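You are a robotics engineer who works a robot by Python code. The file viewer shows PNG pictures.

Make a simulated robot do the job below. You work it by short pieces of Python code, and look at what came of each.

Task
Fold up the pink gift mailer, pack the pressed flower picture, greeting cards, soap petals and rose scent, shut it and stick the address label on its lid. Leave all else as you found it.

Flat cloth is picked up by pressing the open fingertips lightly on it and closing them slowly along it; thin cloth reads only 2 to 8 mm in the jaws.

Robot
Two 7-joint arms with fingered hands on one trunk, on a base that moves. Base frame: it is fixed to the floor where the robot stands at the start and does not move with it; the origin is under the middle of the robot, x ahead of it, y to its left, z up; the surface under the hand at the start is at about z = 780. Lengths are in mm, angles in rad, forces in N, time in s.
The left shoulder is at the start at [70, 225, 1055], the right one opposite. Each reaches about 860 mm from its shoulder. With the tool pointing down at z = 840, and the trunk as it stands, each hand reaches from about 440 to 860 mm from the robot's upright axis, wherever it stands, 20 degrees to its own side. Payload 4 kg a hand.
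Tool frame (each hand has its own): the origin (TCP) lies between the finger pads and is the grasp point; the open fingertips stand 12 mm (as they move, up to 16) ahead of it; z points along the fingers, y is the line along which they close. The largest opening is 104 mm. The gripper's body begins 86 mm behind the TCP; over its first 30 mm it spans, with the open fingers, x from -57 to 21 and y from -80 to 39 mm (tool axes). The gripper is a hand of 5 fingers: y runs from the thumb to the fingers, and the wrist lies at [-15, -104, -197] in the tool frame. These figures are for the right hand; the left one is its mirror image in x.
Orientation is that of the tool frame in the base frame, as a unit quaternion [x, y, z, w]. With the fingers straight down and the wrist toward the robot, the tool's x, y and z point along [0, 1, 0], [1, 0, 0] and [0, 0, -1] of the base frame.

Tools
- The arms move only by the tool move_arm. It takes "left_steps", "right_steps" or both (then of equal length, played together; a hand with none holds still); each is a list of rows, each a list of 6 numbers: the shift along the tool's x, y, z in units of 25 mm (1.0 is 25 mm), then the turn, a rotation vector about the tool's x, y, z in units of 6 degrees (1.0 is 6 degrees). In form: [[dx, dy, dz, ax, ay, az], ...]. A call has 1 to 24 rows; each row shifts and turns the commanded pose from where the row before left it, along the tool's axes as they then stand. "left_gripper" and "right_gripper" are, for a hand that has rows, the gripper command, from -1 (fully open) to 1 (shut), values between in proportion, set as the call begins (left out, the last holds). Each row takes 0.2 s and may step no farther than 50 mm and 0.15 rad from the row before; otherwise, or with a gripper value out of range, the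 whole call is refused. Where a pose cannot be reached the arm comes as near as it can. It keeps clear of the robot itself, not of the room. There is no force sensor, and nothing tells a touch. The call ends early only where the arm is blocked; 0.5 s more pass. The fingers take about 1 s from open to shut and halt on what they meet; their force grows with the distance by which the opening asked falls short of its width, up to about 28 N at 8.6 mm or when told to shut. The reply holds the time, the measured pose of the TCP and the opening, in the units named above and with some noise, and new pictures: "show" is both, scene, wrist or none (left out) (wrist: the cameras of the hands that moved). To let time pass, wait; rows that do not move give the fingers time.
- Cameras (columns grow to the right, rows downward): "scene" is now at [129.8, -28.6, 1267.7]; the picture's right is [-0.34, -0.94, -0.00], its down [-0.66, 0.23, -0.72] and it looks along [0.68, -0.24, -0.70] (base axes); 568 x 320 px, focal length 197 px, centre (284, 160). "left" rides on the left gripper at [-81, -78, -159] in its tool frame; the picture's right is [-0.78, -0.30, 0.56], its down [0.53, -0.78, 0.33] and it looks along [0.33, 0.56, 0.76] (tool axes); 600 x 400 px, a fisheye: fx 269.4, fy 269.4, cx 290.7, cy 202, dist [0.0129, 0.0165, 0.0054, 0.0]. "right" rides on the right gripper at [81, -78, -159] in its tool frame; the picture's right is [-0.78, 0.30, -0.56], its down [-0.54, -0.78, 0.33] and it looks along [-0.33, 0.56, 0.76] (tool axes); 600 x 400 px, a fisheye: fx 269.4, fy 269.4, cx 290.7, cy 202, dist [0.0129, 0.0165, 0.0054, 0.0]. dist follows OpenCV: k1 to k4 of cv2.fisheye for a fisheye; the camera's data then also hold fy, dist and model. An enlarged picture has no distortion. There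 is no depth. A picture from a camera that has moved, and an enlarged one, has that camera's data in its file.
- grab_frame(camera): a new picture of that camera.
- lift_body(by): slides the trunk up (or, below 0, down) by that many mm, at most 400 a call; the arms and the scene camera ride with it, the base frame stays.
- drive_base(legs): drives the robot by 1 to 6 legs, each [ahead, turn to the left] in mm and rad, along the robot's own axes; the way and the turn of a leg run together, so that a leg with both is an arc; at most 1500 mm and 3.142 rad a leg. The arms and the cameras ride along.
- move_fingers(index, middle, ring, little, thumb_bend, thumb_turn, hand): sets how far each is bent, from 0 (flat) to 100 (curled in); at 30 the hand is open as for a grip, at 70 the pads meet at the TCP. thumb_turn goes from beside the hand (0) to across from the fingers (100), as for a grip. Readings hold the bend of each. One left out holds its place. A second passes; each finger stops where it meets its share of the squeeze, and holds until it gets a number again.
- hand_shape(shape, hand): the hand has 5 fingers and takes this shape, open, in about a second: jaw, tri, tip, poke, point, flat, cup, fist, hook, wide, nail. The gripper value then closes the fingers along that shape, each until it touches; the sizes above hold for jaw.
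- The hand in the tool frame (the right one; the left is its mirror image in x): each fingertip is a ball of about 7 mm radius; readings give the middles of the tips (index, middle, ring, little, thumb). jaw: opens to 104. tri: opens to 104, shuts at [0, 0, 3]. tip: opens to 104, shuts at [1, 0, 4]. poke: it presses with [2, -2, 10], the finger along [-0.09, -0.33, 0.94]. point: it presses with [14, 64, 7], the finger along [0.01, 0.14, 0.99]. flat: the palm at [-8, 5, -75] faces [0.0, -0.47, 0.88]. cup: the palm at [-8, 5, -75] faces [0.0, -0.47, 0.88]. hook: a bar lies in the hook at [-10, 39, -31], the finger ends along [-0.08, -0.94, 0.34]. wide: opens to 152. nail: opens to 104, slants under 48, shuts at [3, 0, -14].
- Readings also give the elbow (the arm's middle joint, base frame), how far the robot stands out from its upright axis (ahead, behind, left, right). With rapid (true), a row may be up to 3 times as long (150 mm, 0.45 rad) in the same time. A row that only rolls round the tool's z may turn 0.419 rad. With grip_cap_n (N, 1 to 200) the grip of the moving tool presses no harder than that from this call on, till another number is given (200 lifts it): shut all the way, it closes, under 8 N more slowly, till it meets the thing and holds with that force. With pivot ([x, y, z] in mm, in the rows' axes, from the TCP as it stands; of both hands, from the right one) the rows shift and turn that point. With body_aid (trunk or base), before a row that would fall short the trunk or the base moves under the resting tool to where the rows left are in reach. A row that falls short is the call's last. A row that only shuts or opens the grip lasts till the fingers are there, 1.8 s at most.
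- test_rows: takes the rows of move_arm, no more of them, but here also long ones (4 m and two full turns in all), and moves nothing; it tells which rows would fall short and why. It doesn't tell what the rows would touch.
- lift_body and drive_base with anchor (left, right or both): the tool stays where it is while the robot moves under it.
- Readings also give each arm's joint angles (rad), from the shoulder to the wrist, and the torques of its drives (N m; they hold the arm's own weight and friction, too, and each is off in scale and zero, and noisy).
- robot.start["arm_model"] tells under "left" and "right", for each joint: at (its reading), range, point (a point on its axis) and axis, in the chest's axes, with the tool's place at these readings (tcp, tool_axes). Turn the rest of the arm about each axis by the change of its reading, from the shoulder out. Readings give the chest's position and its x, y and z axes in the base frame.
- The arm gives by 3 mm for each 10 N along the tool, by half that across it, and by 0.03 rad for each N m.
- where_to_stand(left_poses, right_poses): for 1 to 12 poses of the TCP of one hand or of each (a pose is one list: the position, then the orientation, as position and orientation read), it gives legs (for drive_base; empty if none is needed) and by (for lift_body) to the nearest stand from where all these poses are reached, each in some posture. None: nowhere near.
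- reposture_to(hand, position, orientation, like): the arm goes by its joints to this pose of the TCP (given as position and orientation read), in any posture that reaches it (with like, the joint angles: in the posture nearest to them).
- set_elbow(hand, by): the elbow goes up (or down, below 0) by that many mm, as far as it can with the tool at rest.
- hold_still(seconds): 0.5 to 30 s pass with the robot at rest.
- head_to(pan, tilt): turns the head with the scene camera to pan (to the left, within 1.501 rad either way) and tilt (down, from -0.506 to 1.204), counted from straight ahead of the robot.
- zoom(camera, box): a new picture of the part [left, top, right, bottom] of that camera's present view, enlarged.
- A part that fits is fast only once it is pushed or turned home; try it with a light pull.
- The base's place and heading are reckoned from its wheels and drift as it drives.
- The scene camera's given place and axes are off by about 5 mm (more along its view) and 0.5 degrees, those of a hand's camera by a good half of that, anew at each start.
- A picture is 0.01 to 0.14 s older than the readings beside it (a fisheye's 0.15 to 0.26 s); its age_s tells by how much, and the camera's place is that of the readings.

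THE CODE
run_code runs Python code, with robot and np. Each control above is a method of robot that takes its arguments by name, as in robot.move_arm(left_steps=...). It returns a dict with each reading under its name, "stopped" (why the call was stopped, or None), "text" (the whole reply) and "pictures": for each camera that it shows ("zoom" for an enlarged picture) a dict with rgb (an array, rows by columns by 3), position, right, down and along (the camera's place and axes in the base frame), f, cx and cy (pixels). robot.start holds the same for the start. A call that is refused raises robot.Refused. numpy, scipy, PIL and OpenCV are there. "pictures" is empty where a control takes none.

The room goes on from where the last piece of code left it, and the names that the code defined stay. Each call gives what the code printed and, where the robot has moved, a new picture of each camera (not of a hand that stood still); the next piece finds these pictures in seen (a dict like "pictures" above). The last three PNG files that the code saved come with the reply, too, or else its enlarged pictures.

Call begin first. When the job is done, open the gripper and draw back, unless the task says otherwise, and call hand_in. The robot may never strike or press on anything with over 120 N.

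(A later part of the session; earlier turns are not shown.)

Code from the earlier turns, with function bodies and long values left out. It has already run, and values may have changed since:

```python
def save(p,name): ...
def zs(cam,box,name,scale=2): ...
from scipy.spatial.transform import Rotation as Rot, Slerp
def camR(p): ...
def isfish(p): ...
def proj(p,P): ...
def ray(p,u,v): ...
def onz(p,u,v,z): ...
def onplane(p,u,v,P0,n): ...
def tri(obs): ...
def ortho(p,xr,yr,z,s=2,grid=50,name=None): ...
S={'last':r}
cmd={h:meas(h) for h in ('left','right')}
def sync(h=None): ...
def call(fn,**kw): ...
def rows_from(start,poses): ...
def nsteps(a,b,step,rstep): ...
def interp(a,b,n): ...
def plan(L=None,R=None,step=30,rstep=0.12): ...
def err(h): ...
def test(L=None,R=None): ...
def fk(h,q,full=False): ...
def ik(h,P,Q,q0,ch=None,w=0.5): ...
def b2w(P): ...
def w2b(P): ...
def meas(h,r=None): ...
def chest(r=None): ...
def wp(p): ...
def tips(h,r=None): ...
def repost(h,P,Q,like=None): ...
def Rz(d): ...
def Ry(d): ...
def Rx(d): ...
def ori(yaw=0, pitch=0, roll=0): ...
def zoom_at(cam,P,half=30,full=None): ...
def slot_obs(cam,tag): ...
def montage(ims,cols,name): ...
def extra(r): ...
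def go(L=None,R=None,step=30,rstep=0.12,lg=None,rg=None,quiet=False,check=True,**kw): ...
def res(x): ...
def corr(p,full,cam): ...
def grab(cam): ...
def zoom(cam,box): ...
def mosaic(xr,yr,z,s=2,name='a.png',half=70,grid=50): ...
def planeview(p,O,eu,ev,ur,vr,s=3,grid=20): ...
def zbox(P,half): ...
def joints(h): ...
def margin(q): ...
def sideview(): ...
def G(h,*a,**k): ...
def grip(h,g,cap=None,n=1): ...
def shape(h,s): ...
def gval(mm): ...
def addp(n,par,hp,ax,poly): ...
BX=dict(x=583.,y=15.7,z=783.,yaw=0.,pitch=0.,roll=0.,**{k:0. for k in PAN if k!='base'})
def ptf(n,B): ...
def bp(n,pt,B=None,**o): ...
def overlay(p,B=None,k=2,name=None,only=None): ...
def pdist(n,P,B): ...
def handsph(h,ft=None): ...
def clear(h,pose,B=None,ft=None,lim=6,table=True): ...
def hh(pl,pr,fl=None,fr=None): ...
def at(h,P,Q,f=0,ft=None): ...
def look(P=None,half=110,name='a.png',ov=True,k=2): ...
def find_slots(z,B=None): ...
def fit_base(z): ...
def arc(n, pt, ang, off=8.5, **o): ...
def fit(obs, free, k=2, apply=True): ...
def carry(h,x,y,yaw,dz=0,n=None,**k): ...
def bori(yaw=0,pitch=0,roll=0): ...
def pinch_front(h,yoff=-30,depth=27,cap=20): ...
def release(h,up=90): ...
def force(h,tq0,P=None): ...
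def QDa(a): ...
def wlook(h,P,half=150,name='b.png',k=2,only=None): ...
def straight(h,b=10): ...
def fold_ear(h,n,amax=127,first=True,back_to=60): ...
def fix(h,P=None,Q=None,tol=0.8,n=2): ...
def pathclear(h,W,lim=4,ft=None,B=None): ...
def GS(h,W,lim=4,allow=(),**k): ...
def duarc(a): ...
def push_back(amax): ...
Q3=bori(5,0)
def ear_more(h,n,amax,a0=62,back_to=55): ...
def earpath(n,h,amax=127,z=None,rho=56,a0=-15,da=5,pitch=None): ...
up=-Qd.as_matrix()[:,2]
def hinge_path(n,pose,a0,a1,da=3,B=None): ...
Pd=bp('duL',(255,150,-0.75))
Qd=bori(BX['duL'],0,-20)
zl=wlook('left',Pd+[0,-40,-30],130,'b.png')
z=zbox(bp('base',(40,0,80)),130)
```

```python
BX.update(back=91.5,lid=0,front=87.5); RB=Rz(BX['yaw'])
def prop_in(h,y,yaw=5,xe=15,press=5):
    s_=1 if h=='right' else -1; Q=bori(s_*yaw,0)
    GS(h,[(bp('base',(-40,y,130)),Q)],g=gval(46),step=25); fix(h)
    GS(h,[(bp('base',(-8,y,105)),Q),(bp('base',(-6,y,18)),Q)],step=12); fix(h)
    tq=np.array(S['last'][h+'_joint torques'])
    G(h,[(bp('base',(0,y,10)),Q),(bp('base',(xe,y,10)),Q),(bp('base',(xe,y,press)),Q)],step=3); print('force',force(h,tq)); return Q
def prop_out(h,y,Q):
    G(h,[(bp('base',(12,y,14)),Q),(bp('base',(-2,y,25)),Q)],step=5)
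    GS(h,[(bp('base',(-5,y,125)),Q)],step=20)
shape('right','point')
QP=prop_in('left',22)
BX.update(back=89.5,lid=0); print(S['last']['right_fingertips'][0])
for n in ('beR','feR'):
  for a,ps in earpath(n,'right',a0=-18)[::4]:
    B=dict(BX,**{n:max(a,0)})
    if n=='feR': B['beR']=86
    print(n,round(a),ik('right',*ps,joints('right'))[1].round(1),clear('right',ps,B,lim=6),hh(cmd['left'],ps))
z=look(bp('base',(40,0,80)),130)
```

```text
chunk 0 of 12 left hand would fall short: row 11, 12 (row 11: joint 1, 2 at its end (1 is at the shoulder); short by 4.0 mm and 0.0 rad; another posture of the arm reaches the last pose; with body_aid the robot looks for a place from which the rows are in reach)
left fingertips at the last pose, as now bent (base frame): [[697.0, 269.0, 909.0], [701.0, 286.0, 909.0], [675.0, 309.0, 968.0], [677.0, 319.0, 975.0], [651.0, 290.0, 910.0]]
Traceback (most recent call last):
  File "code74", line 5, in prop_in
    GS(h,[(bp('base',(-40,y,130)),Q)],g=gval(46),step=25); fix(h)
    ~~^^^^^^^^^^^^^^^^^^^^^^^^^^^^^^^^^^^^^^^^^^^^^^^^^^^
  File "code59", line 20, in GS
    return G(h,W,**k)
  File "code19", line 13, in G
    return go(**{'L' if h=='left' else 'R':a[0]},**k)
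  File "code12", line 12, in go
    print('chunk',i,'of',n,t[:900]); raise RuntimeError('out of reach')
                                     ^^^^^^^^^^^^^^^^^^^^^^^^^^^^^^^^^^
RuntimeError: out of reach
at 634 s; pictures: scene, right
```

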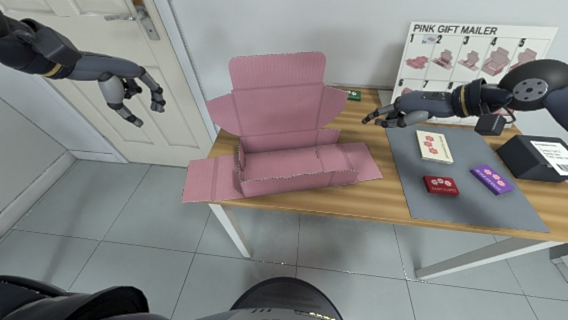

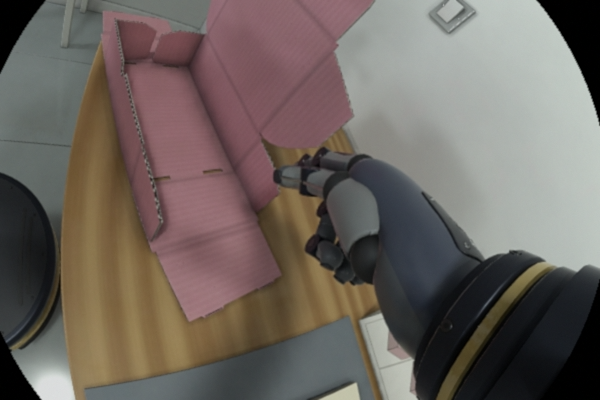

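```python
print(joints('left'))
GS('left',([470,480,1000],ori(-10,0)),step=25); print(joints('left'))
q,e=ik('left',*meas('left'),np.array([1.9,1.5,-1.6,2.0,1.6,-1.3,0.4])); print(q,e)
r=repost('left',*meas('left'),like=q); print(joints('left'),extra(r))
QP=prop_in('left',22)
BX.update(back=89.5,lid=0); print(S['last']['right_fingertips'][0])
for n in ('beR','feR'):
  for a,ps in earpath(n,'right',a0=-18)[::4]:
    B=dict(BX,**{n:max(a,0)})
    if n=='feR': B['beR']=86
    print(n,round(a),ik('right',*ps,joints('right'))[1].round(1),clear('right',ps,B,lim=6),hh(cmd['left'],ps))
z=look(bp('base',(40,0,80)),130)
```

```text
[-0.39  1.68  0.85  2.21  1.64 -1.3   0.49]
left at [470.29 479.94 999.1 ] err [ 0.29 -0.06 -0.9 ] [-0.2   0.3   0.11] open 33.4
[-0.37  1.4   0.97  1.93  1.59 -1.54  0.06]
[ 1.99  1.7  -1.49  1.93  1.67 -1.42  0.06] 0.0007473491390970627
[ 1.54  1.71 -1.06  1.92  1.72 -1.38  0.05] {}
left at [487.73  68.06 912.  ] err [-0.54  0.75 -1.  ] [-0.21 -0.15  0.21] open 46.3
left at [522.63  75.   799.8 ] err [ 1.48 -0.95 -1.2 ] [ 0.05  0.1  -0.52] open 46.3
left at [542.99  83.87 795.1 ] err [1.52 2.58 7.1 ] [-0.21 -0.15  0.05] open 47.3
force [ 2.56 -0.08 -9.91]
[14.4, 62.9, 0.1]
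beR -18 17.1 {} (163, 'f0', 'f0')
beR 2 6.7 {'beR:f0': -0.5} (165, 'f0', 'f0')
beR 22 0.0 {'beR:f0': -0.5} (162, 'f0', 'f0')
beR 42 0.0 {'beR:f0': -0.5} (155, 'f0', 'f0')
beR 62 0.0 {'beR:f0': -0.5} (144, 'f0', 'f0')
beR 82 0.0 {'beR:f0': -0.5} (129, 'f0', 'f0')
beR 102 0.0 {'beR:f0': -0.5} (111, 'f0', 'f0')
beR 122 0.0 {'beR:f0': -0.5} (91, 'f0', 'f0')
feR -18 0.0 {} (139, 'cam', 'f0')
feR 2 0.0 {'feR:f0': -0.5} (141, 'cam', 'f0')
feR 22 0.0 {'feR:f0': -0.5} (139, 'cam', 'f0')
feR 42 0.0 {'feR:f0': -0.5} (135, 'cam', 'f0')
feR 62 0.0 {'feR:f0': -0.5} (129, 'cam', 'f0')
feR 82 0.0 {'feR:f0': -0.5} (121, 'cam', 'f0')
feR 102 0.0 {'feR:f0': -0.5} (112, 'cam', 'f0')
feR 122 0.0 {'feR:f0': -0.5} (100, 'th', 'f0')
at 653 s; pictures: scene, left, a.png
```

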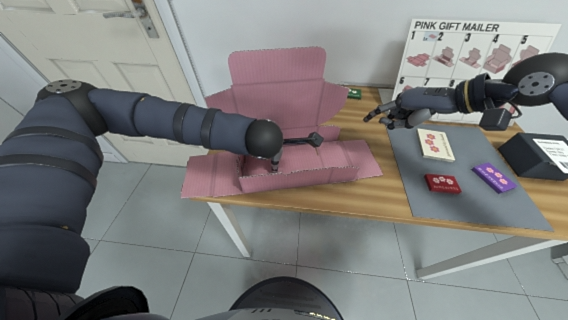

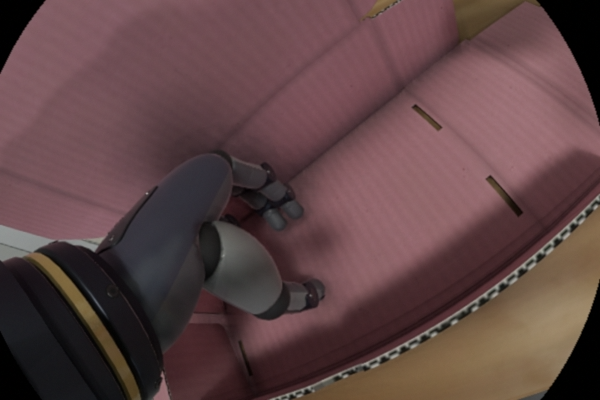

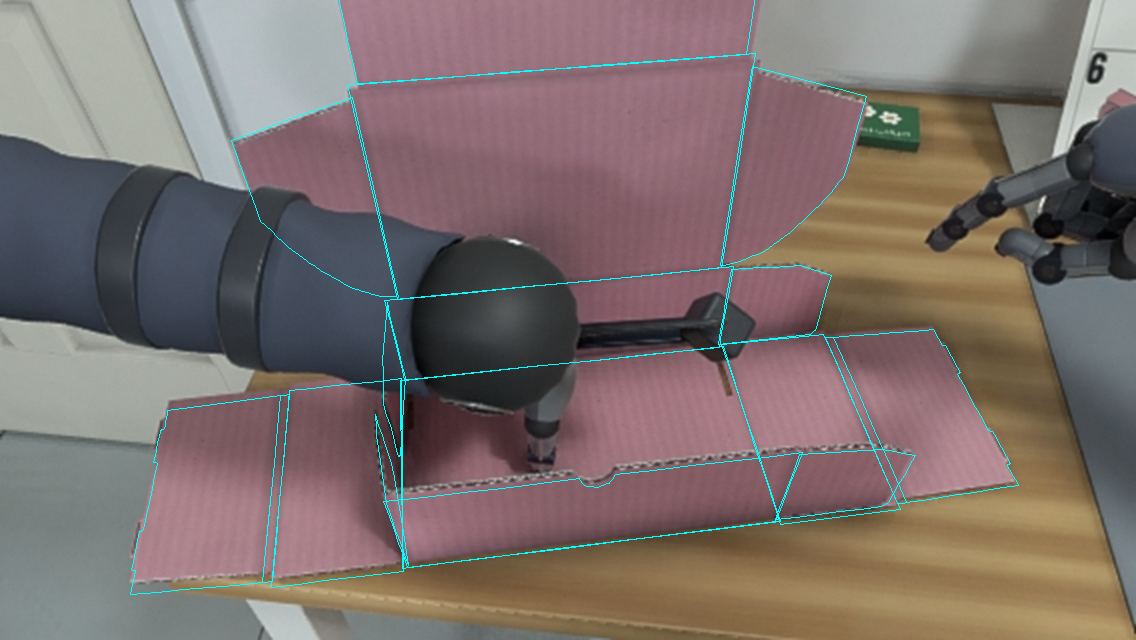

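```python
zl=wlook('left',bp('base',(0,-112,0)),100,'b.png'); fit_base(zl); print(BX['x'],BX['y'],BX['yaw']); fit_base(z)
def earpath(n,h,amax=127,z=None,rho=56,a0=-15,da=5,pitch=None):
    s_=1 if n[-1]=='L' else -1; f_=-1 if n[0]=='f' else 1; out=[]
    z=z or (15 if n[0]=='f' else 24); pitch=pitch or (24 if n[0]=='f' else 30)
    for a in np.linspace(a0,amax,int(abs(amax-a0)/da)+1):
        yaw=np.interp(a,[0,127],[-66,-88]) if n[0]=='f' else np.interp(a,[0,60,127],[-78,-80,-66])
        P=bp(n,(f_*(76+z),s_*(114.5+rho),-8.5),**{n:a}); out.append((a,at(h,P,bori(s_*yaw,pitch))))
    return out
Pb=earpath('beR','right',a0=-22)
for a,ps in Pb[::3]:
    B=dict(BX,beR=max(a,0)); print(round(a),ik('right',*ps,joints('right'))[1].round(1),clear('right',ps,B,lim=8))
st=Pb[0][1]; RB=Rz(BX['yaw'])
GS('right',[(st[0]+RB.apply([-10,-45,70]),st[1]),(st[0]+RB.apply([-5,-35,0]),st[1]),st],step=20); fix('right')
G('right',[p for a,p in Pb if a<=62],quiet=True); BX['beR']=60
z=look(bp('base',(0,-70,40)),85); zl=wlook('left',bp('base',(0,-112,30)),130,'b.png')
```

```text
base [535.44  54.31  15.15] 2 slots, res 0.7
535.4365643481805 54.310029956844836 15.149317288742125
slots found [((-40.4, 111.85), array([451.71, 164.64]))]
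-22 0.0 {}
-7 0.0 {'beR:f0': 2.6}
9 0.0 {'beR:f0': -0.8}
24 0.0 {'beR:f0': -0.5}
40 0.0 {'beR:f0': -0.5}
55 0.0 {'beR:f0': -0.5}
70 0.0 {'beR:f0': -0.5}
86 0.0 {'beR:f0': -0.5}
101 0.0 {'beR:f0': -0.5}
117 0.0 {'beR:f0': -0.5}
right at [ 696.6  -127.47  777.4 ] err [-0.29  1.98  2.02] [-0.11 -0.3   0.08] open 0.1
at 662 s; pictures: scene, right, a.png, b.png
```

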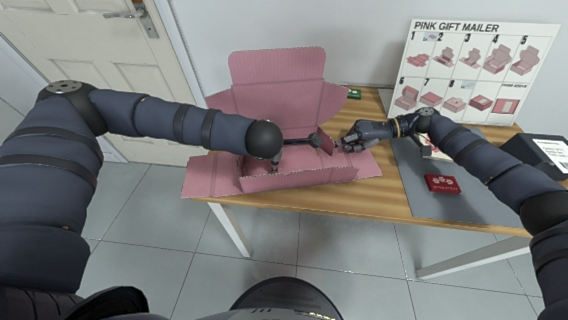

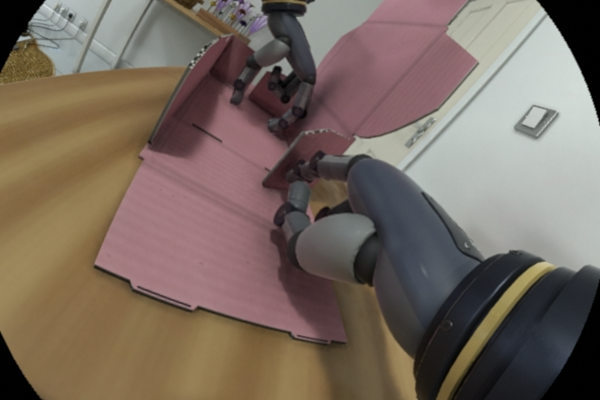

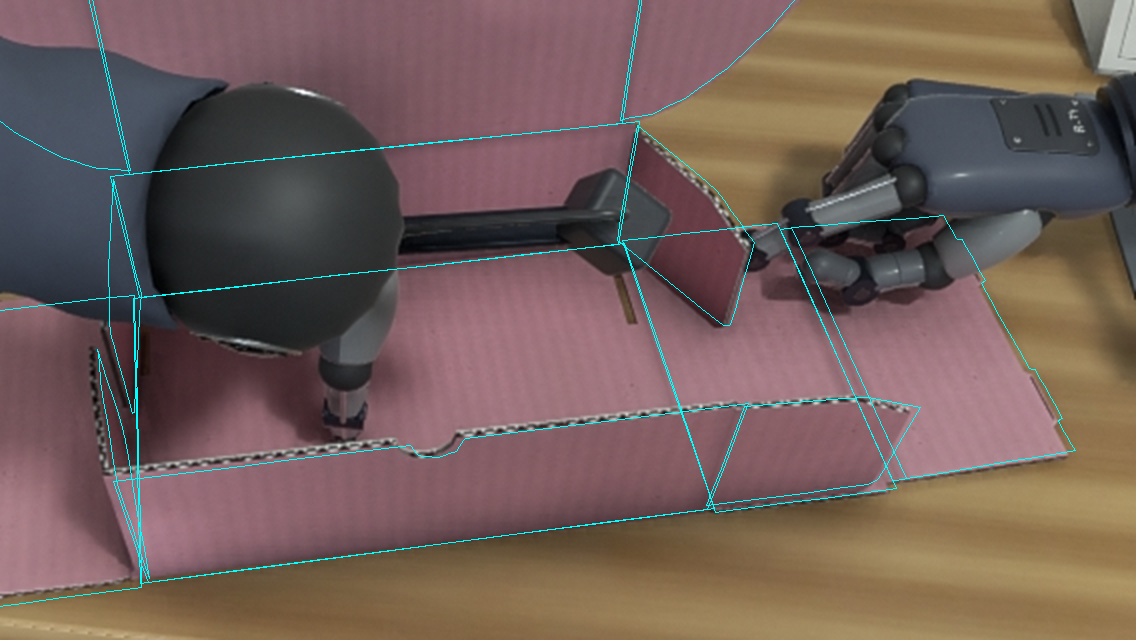

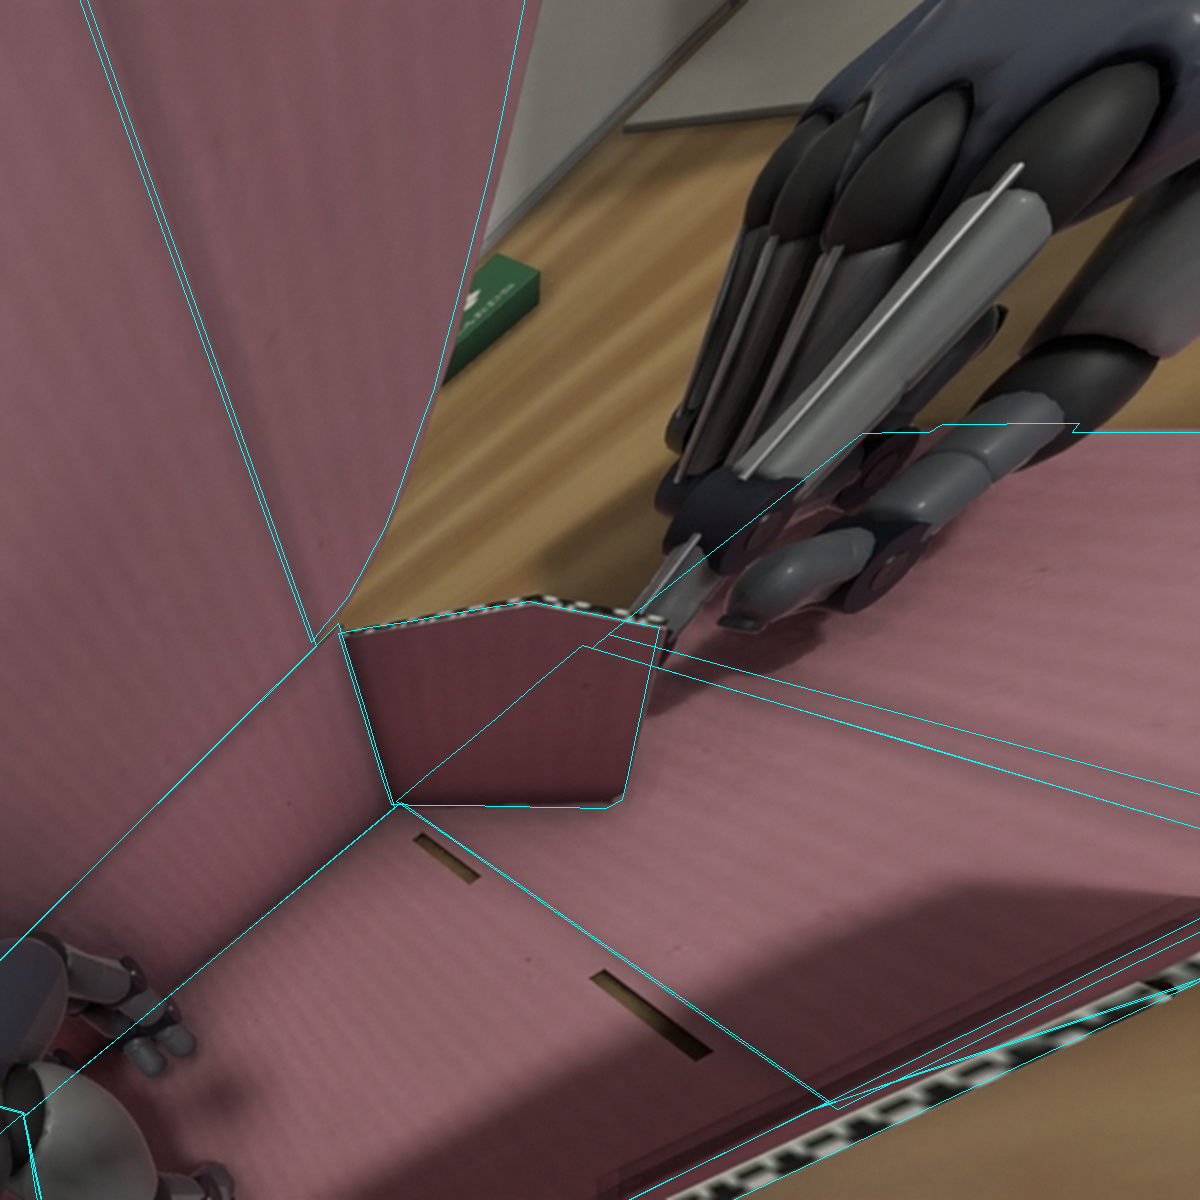

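```python
BX.update(x=535.6,y=55.6,yaw=14.5); RB=Rz(BX['yaw'])
ear_more('right','beR',122); BX['beR']=86
Pf=earpath('feR','right',a0=-18); st=Pf[0][1]
GS('right',[(cmd['right'][0]+RB.apply([0,-65,25]),cmd['right'][1]),(st[0]+RB.apply([0,-55,25]),st[1]),st],step=20); fix('right')
G('right',[p for a,p in Pf if a<=62],quiet=True); BX['feR']=60
z=look(bp('base',(0,-70,40)),85,'a.png')
```

```text
right at [ 481.44 -190.35  770.3 ] err [-1.24 -1.42 -0.73] [0.42 0.09 0.43] open 0.0
at 677 s; pictures: scene, right, a.png
```

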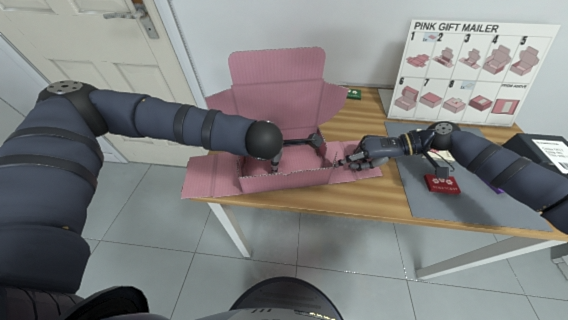

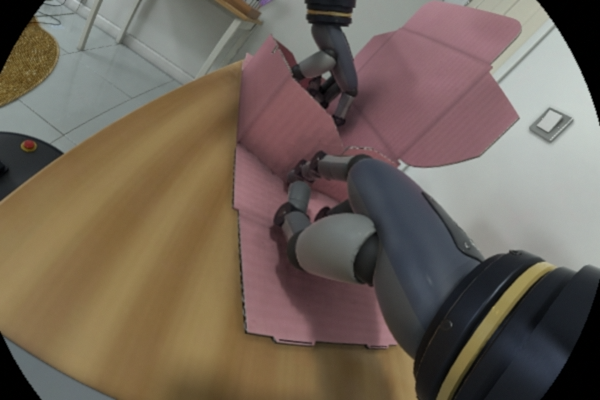

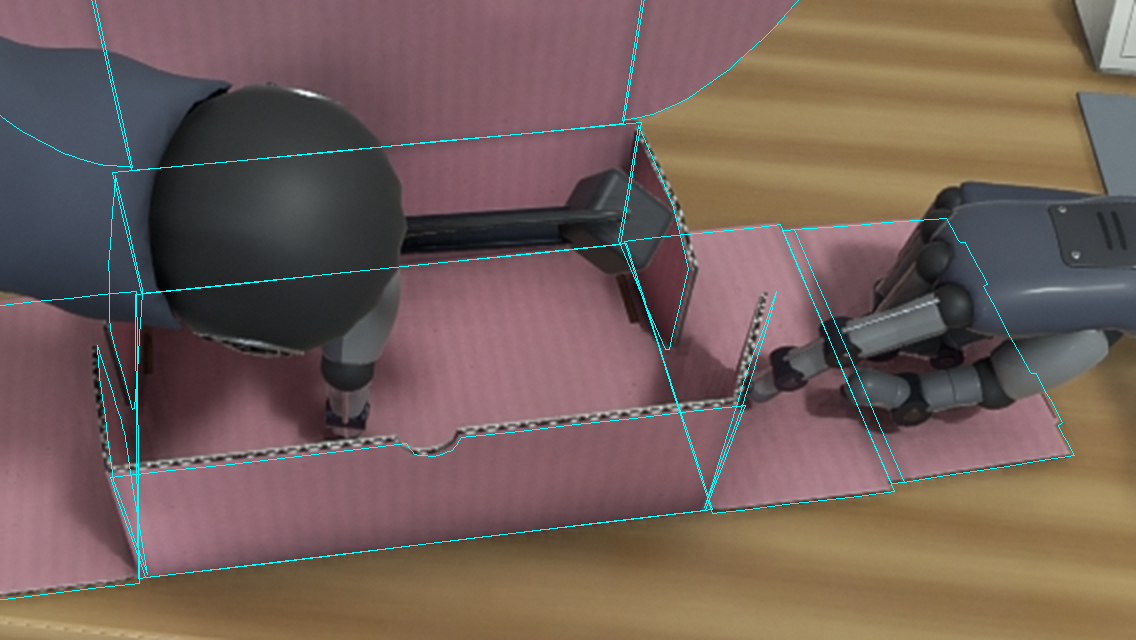

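```python
ear_more('right','feR',123); BX.update(feR=85,beR=83)
G('right',(cmd['right'][0]+RB.apply([0,-60,80]),cmd['right'][1]),step=20)
z=look(bp('base',(0,-70,40)),85,'a.png'); zl=wlook('left',bp('base',(0,-112,30)),130,'b.png')
```

```text
right at [ 566.86 -218.8   853.6 ] err [-1.39 -0.81 -0.3 ] [ 0.04  0.24 -0.35] open 95.9
at 686 s; pictures: scene, right, a.png, b.png
```

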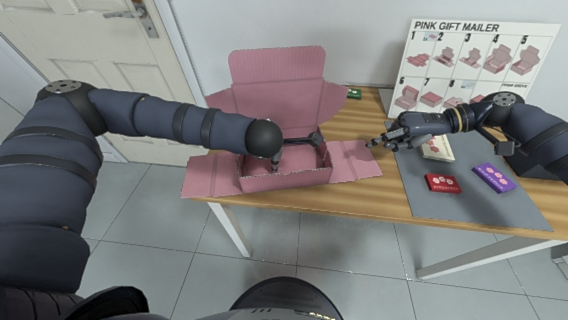

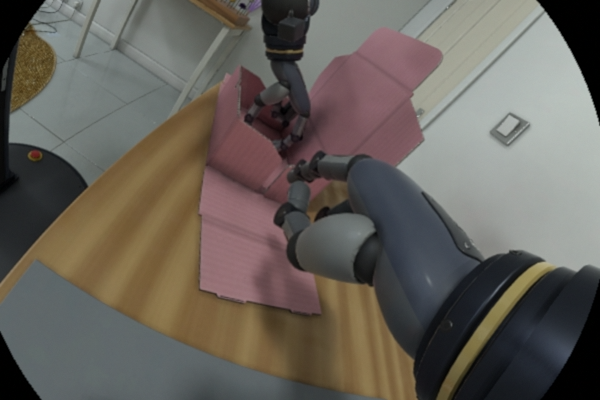

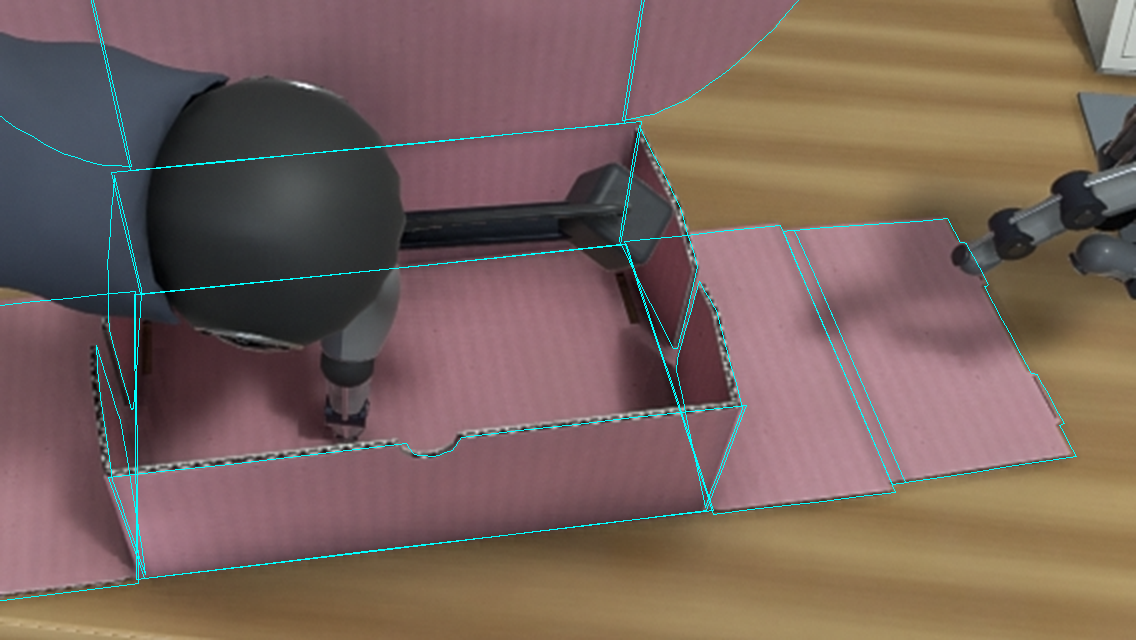

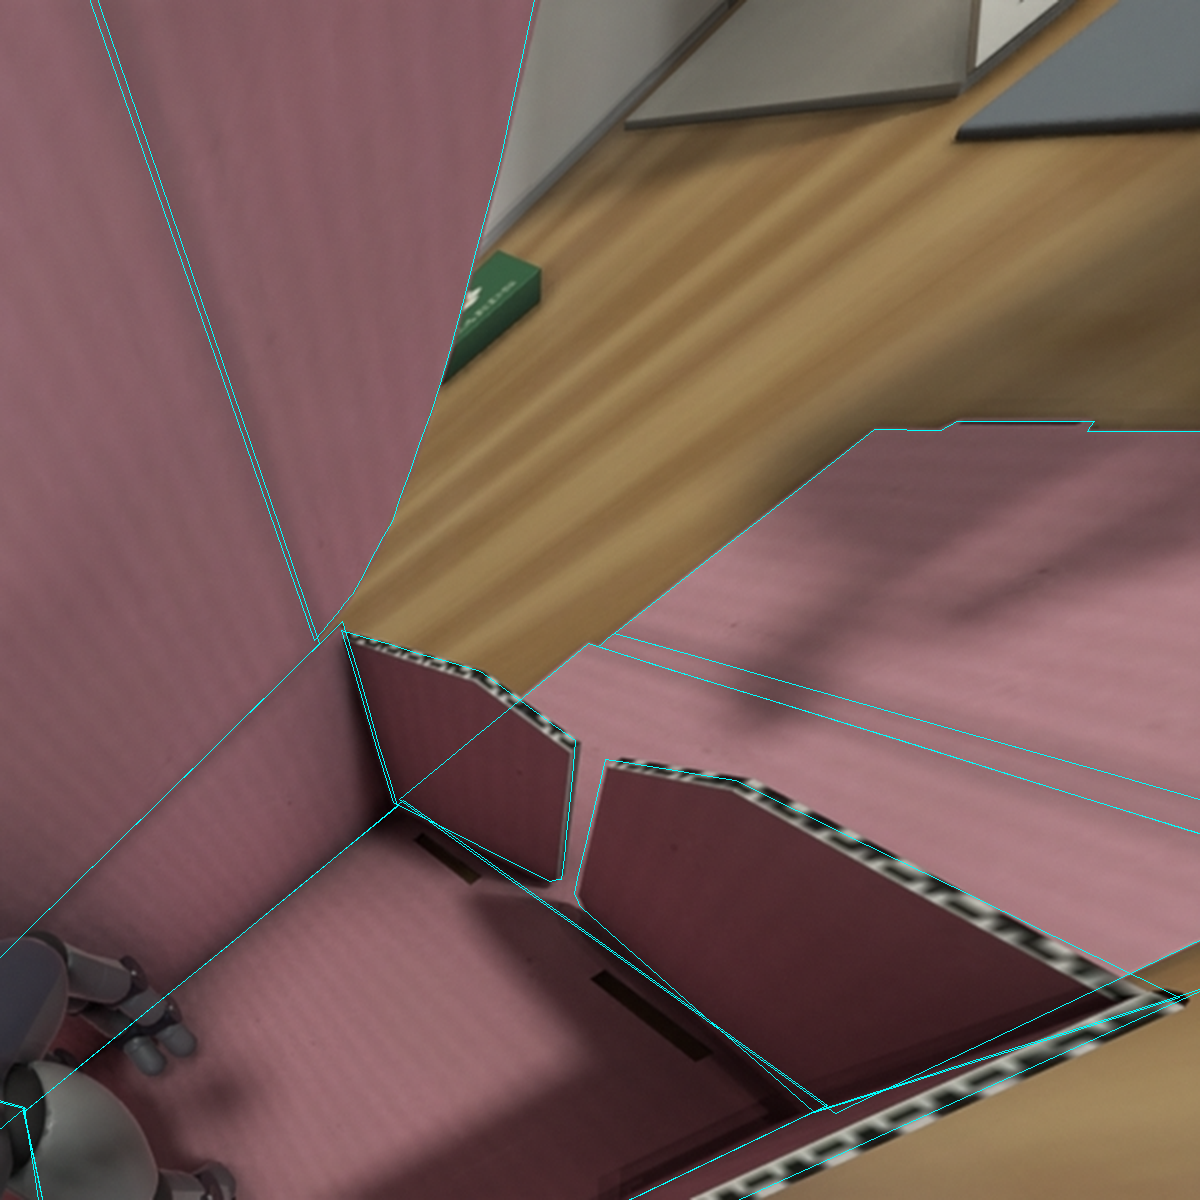

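```python
prop_out('left',22,QP)
GS('left',[(bp('base',(-60,200,150)),bori(-30)),(bp('base',(0,330,110)),bori(-80,30))],step=25)
shape('left','point'); shape('right','tri'); grip('right',gval(46))
z=zbox(bp('base',(40,0,80)),130); fit_base(z); overlay(z,name='a.png')
for yaw in (5,15,25):
  for y in (-35,-45):
    for x in (12,16,20):
        print(yaw,y,x,{k:v for k,v in clear('right',(bp('base',(x,y,10.7)),bori(yaw)),dict(BX,back=89,lid=0),lim=10).items() if not k.startswith(('base','table'))},(bori(yaw).apply([88,-86,-172])).round())
```

```text
left at [527.73  76.84 810.6 ] err [-0.43  0.44  2.6 ] [ 0.05 -0.16 -0.04] open 46.8
left at [525.13  76.77 911.9 ] err [-0.12  1.12  3.9 ] [ 0.05 -0.16  0.12] open 46.8
chunk 0 of 17 left hand would fall short: row 6, 7, 8, 9 (row 6: joint 4 at its end (1 is at the shoulder); short by 6.0 mm and 0.017 rad; another posture of the arm reaches the last pose; with body_aid the robot looks for a place from which the rows are in reach)
left fingertips at the last pose, as now bent (base frame): [[761.0, 552.0, 907.0], [778.0, 551.0, 907.0], [794.0, 614.0, 939.0], [805.0, 618.0, 945.0], [769.0, 606.0, 876.0]]
Traceback (most recent call last):
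  File "code79", line 3, in <module>
    GS('left',[(bp('base',(-60,200,150)),bori(-30)),(bp('base',(0,330,110)),bori(-80,30))],step=25)
    ~~^^^^^^^^^^^^^^^^^^^^^^^^^^^^^^^^^^^^^^^^^^^^^^^^^^^^^^^^^^^^^^^^^^^^^^^^^^^^^^^^^^^^^^^^^^^^^
  File "code59", line 20, in GS
    return G(h,W,**k)
  File "code19", line 13, in G
    return go(**{'L' if h=='left' else 'R':a[0]},**k)
  File "code12", line 12, in go
    print('chunk',i,'of',n,t[:900]); raise RuntimeError('out of reach')
                                     ^^^^^^^^^^^^^^^^^^^^^^^^^^^^^^^^^^
RuntimeError: out of reach
at 689 s; pictures: scene, left
```

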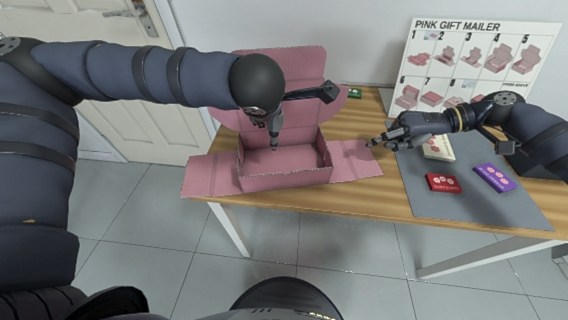

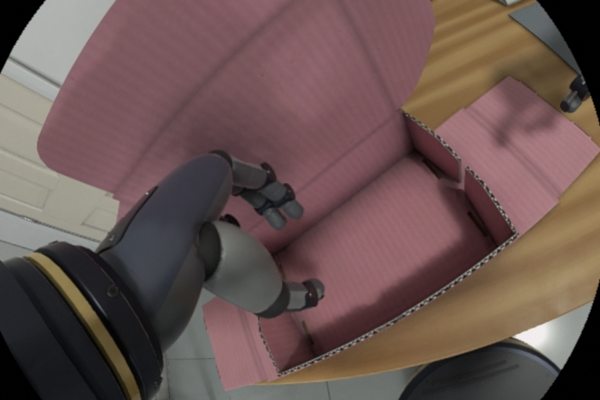

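```python
r=call('drive_base',legs=[[-70,0]]); sync(); print(chest()[0])
GS('left',[(bp('base',(-30,200,150)),bori(-40)),(bp('base',(0,330,110)),bori(-80,30))],step=25)
shape('left','point'); shape('right','tri'); grip('right',gval(46))
z=zbox(bp('base',(40,0,80)),120); fit_base(z); overlay(z,name='a.png')
for yaw in (5,15,25):
  for y in (-35,-45):
    for x in (12,16,20):
        print(yaw,y,x,{k:v for k,v in clear('right',(bp('base',(x,y,10.7)),bori(yaw)),dict(BX,back=89,lid=0),lim=10).items() if not k.startswith(('base','table'))},(ori(yaw).apply([88,-86,-172])).round())
```

```text
[  -2.36    0.37 1047.6 ]
left at [451.76 375.73 893.  ] err [-1.21  0.65  0.  ] [-0.11 -0.07 -0.08] open 46.8
right opening 46.4 {}
slots found [((40.4, 111.85), array([549.58, 176.87]))]
5 -35 12 {'back:f1': 5.7} [-93.  80. 172.]
5 -35 16 {'back:f0': 8.0, 'back:f1': 1.7} [-93.  80. 172.]
5 -35 20 {'back:f0': 4.0, 'back:f1': -2.3, 'lid:f1': 7.6} [-93.  80. 172.]
5 -45 12 {'back:f1': 5.7} [-93.  80. 172.]
5 -45 16 {'back:f0': 8.0, 'back:f1': 1.7} [-93.  80. 172.]
5 -45 20 {'back:f0': 4.0, 'back:f1': -2.3, 'lid:f1': 7.6} [-93.  80. 172.]
15 -35 12 {'back:f1': 5.7} [-106.   63.  172.]
15 -35 16 {'back:f1': 1.7} [-106.   63.  172.]
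15 -35 20 {'back:f0': 7.2, 'back:f1': -2.3, 'lid:f1': 7.3} [-106.   63.  172.]
15 -45 12 {'back:f1': 5.7} [-106.   63.  172.]
15 -45 16 {'back:f1': 1.7} [-106.   63.  172.]
15 -45 20 {'back:f0': 7.2, 'back:f1': -2.3, 'lid:f1': 7.3} [-106.   63.  172.]
25 -35 12 {'back:f1': 7.2} [-115.   43.  172.]
25 -35 16 {'back:f1': 3.2, 'lid:palm': 9.7} [-115.   43.  172.]
25 -35 20 {'back:f1': -0.8, 'lid:f2': 10.0, 'lid:f1': 8.2, 'lid:palm': 5.7} [-115.   43.  172.]
25 -45 12 {'back:f1': 7.2} [-115.   43.  172.]
25 -45 16 {'back:f1': 3.2, 'lid:palm': 9.7} [-115.   43.  172.]
25 -45 20 {'back:f1': -0.8, 'lid:f2': 10.0, 'lid:f1': 8.2, 'lid:palm': 5.7} [-115.   43.  172.]
at 699 s; pictures: scene, right, left, a.png
```

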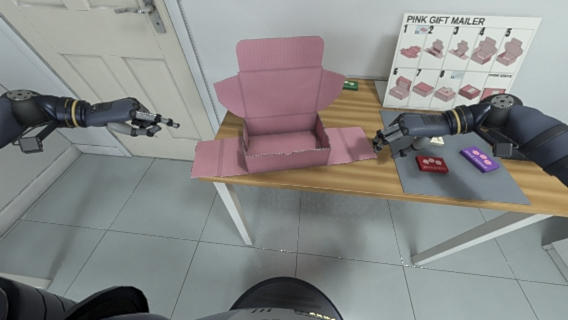

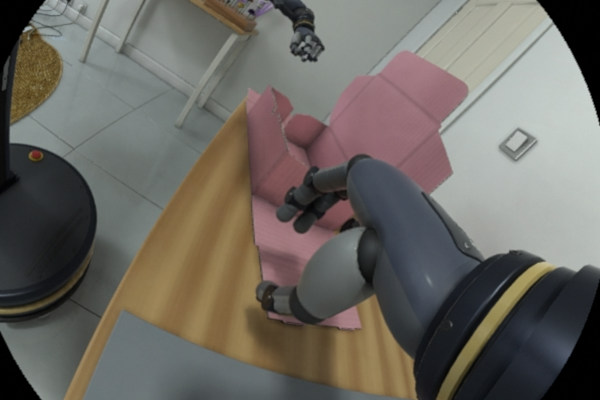

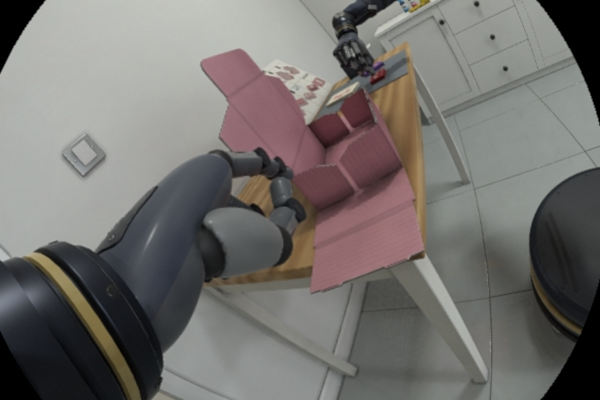

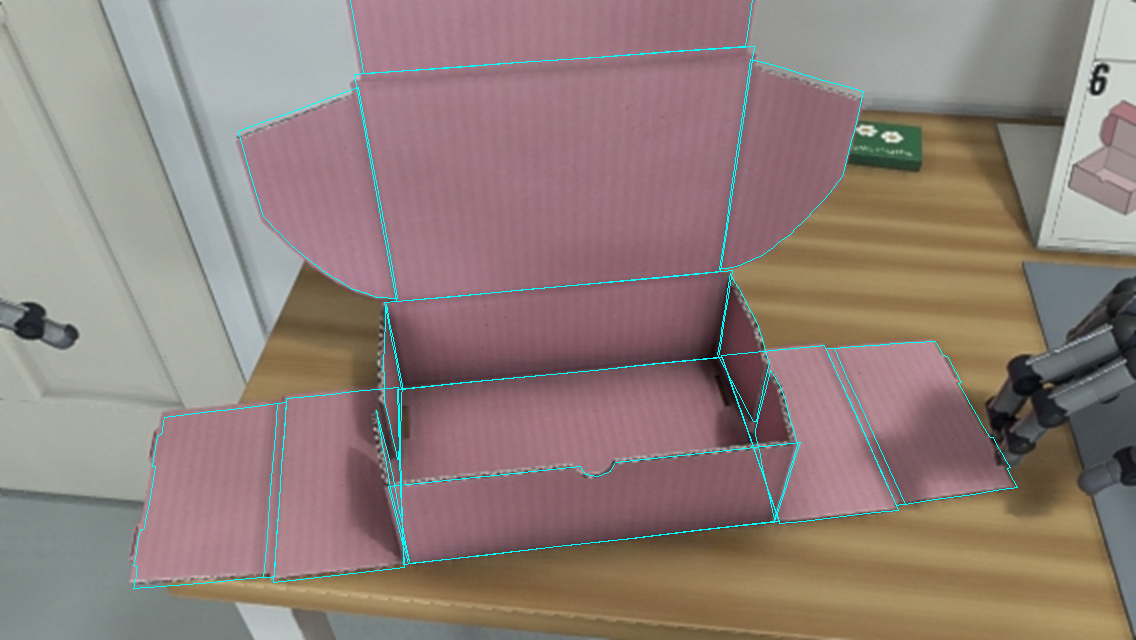

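```python
fit([(z,'inL',(71,279.5),(163,412)),(z,'inL',(-71,279.5),(133,580)),(z,'inR',(71,-279.5),(934,341)),(z,'inR',(-71,-279.5),(1017,487)),(z,'base',(40.4,111.85),(405,421))],['x','y','yaw']); RB=Rz(BX['yaw'])
BX.update(back=91,lid=0)
GS('right',(bp('base',(-30,-230,135)),bori(45,10)),step=25)
QP=prop_in('right',-45,yaw=25,xe=19,press=3)
BX.update(back=88.5)
def wingB(side,o,b): return dict(BX,**{'out'+side:o,'st'+side:b/2,'in'+side:b/2})
def wingP(side,o,b,rho,x=0,off=8.5):
    s_=1 if side=='L' else -1
    return bp('in'+side,(x,s_*(202.5+rho),-off),wingB(side,o,b))
print(S['last']['left_fingertips'][0])
QW=bori(-88,40)
seq=[(-12,0,56),(0,0,56),(15,8,56),(30,16,56),(45,25,56),(60,30,56),(75,33,56),(90,36,56),(90,60,56),(90,80,56),(90,100,56)]
for o,b,rho in seq:
    ps=at('left',wingP('L',o,b,rho,x=-5),QW); B=wingB('L',max(o,0),b)
    print(o,b,ik('left',*ps,joints('left'))[1].round(1),clear('left',ps,B,lim=8),{k:v for k,v in clear('right',cmd['right'],B,lim=20).items() if k.startswith('inL')},hh(ps,cmd['right']))
z=look(bp('base',(20,60,60)),110)
```

```text
{'x': 538.2, 'y': 57.6, 'yaw': 14.0} res [ 2. -0. -1.  1.  0. -0. -3.  0.  2. -0.]
right at [ 563.4  -172.05  917.6 ] err [-1.34  0.78 -0.4 ] [ 0.31 -0.09 -0.17] open 46.5
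right at [509.54   4.98 915.9 ] err [-0.73  0.72  2.9 ] [-0.08 -0.33  0.18] open 46.5
right at [543.07  13.05 801.3 ] err [-0.2   0.56  0.3 ] [ 0.08 -0.14  0.18] open 46.5
right at [566.97  20.1  795.1 ] err [-0.56  1.57  9.1 ] [ 0.08 -0.14  0.27] open 44.7
force [  2.22   1.16 -14.36]
[-14.4, 61.6, 0.1]
-12 0 0.0 {'inL:f0': -1.9, 'table:f0': -1.0} {} (270, 'f0', 'f0')
0 0 0.0 {'inL:f0': -5.7, 'table:f0': 3.7} {} (269, 'f0', 'f0')
15 8 0.0 {'inL:f0': -7.5} {} (261, 'f0', 'f0')
30 16 0.0 {'inL:f0': -0.5} {} (231, 'f0', 'cam')
45 25 0.0 {'inL:f0': -0.5} {} (192, 'f0', 'cam')
60 30 0.0 {'inL:f0': -0.5} {} (156, 'f0', 'cam')
75 33 0.0 {'inL:f0': -0.5} {} (122, 'f0', 'cam')
90 36 0.0 {'inL:f0': -0.5} {} (94, 'f0', 'cam')
90 60 0.0 {'inL:f0': -0.5} {} (88, 'f0', 'cam')
90 80 0.0 {'stL:th': 5.4, 'inL:th': 5.1, 'inL:f0': -0.5} {} (77, 'f0', 'palm')
90 100 0.0 {'feL:th': 0.2, 'beL:f2': -2.8, 'beL:f1': 2.6, 'beL:f3': 3.9, 'outL:f2': -4.8, 'outL:th': -5.6, 'outL:f1': -6.4, 'outL:f3': 0.3, 'stL:f2': -4.1, 'stL:th': -4.3, 'stL:f1': -8.8, 'stL:f3': 0.1, 'inL:f2': 2.1, 'inL:th': -6.9, 'inL:f0': -0.5, 'inL:f1': -4.6, 'inL:f3': 4.5} {} (73, 'f0', 'palm')
at 710 s; pictures: scene, right, a.png
```

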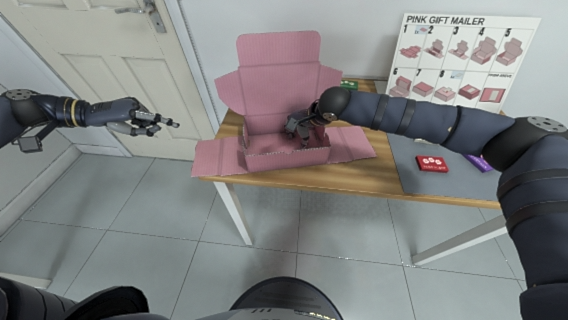

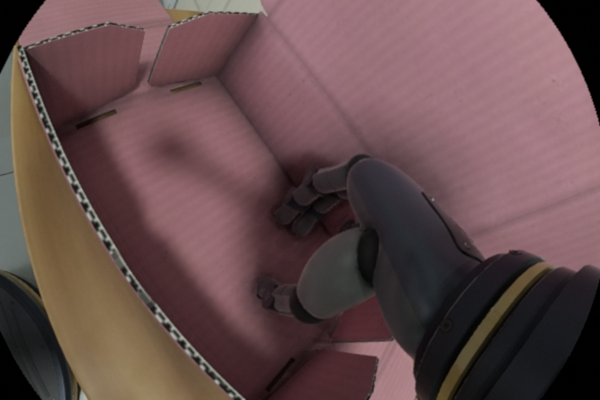

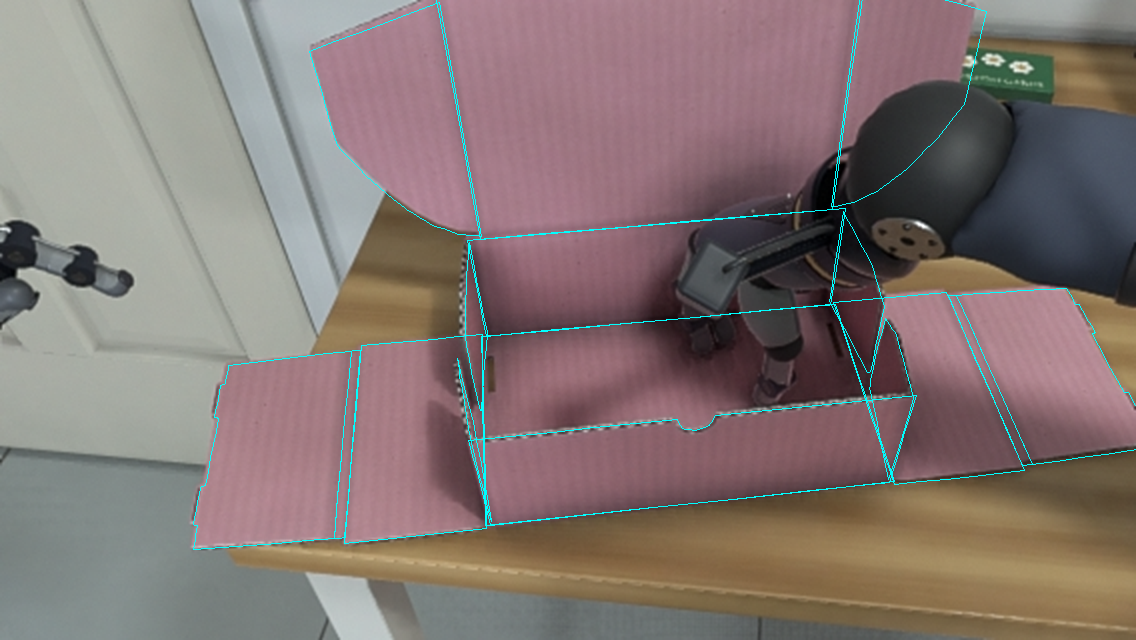

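```python
seq=[(-13,0,64,12),(0,0,64,12),(15,8,60,6),(30,16,56,0),(45,25,56,-8),(60,30,56,-12)]
st=at('left',wingP('L',*seq[0][:3],x=seq[0][3]),QW)
GS('left',[(st[0]+RB.apply([0,60,70]),QW),(st[0]+RB.apply([0,45,0]),QW),st],step=20,lim=2); fix('left')
G('left',[at('left',wingP('L',o,b,rho,x=x),QW) for o,b,rho,x in seq[1:]],step=6,quiet=True)
BX.update(wingB('L',60,30))
z=look(bp('base',(20,90,70)),100); zr=wlook('right',bp('base',(0,130,70)),140,'b.png')
```

```text
left at [486.87 364.8  701.8 ] err [-0.7   1.87  0.01] [-0.12  0.03 -0.14] open 96.0
at 723 s; pictures: scene, left, a.png, b.png
```

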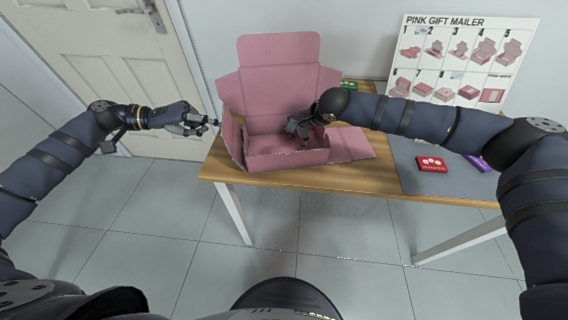

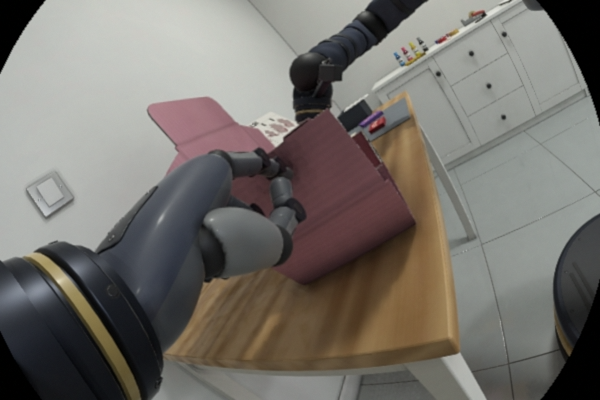

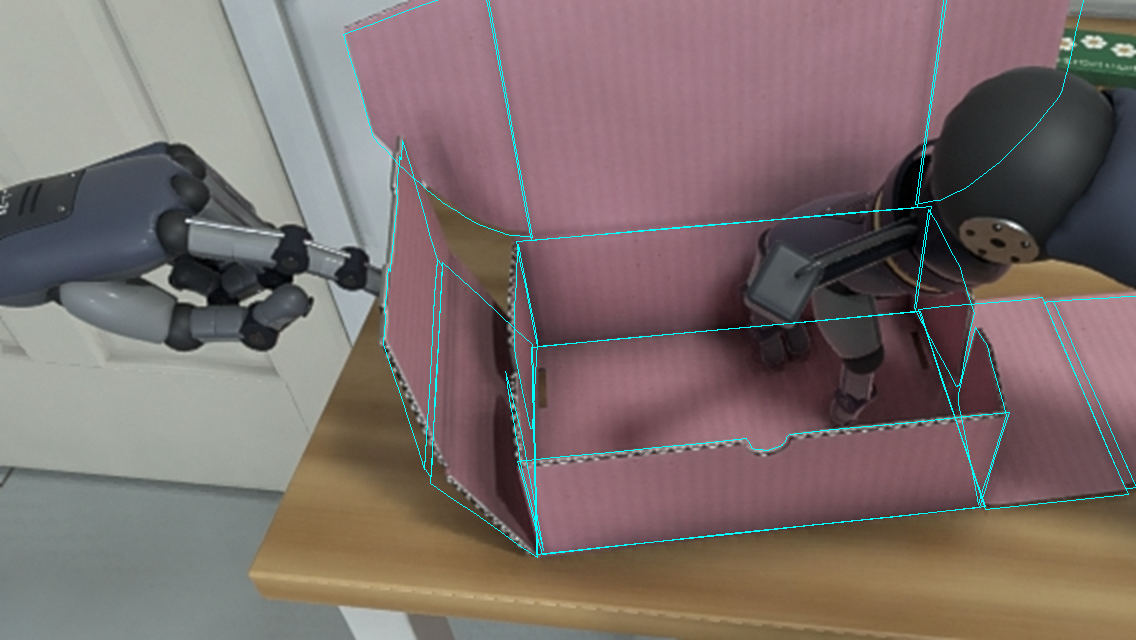

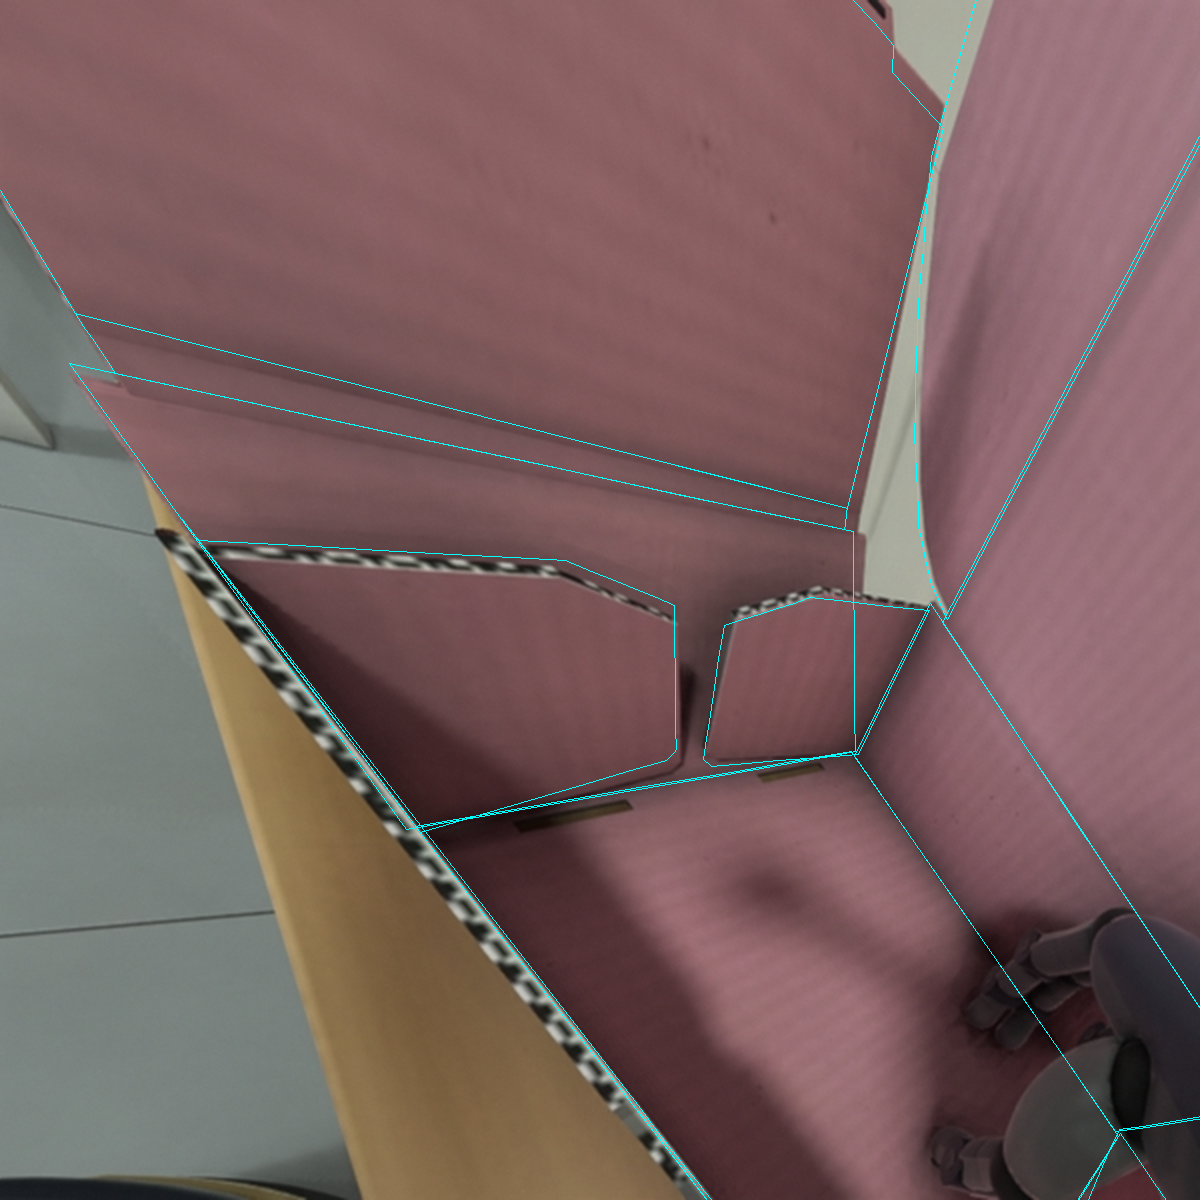

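```python
seq=[(75,26,56,-14),(90,26,56,-14),(91,45,56,-14),(91,60,56,-14),(91,76,56,-14)]
W=[at('left',wingP('L',o,b,rho,x=x),bori(-88,np.interp(b,[30,76],[40,25]))) for o,b,rho,x in seq]
print(clear('left',W[-1],wingB('L',91,76),lim=10))
G('left',W,step=6,quiet=True)
BX.update(wingB('L',91,76)); BX.update(feL=89,beL=89)
z=look(bp('base',(20,90,70)),100); zr=wlook('right',bp('base',(0,100,70)),150,'b.png')
```

```text
{'inL:f0': -0.5}
at 728 s; pictures: scene, left, a.png, b.png
```

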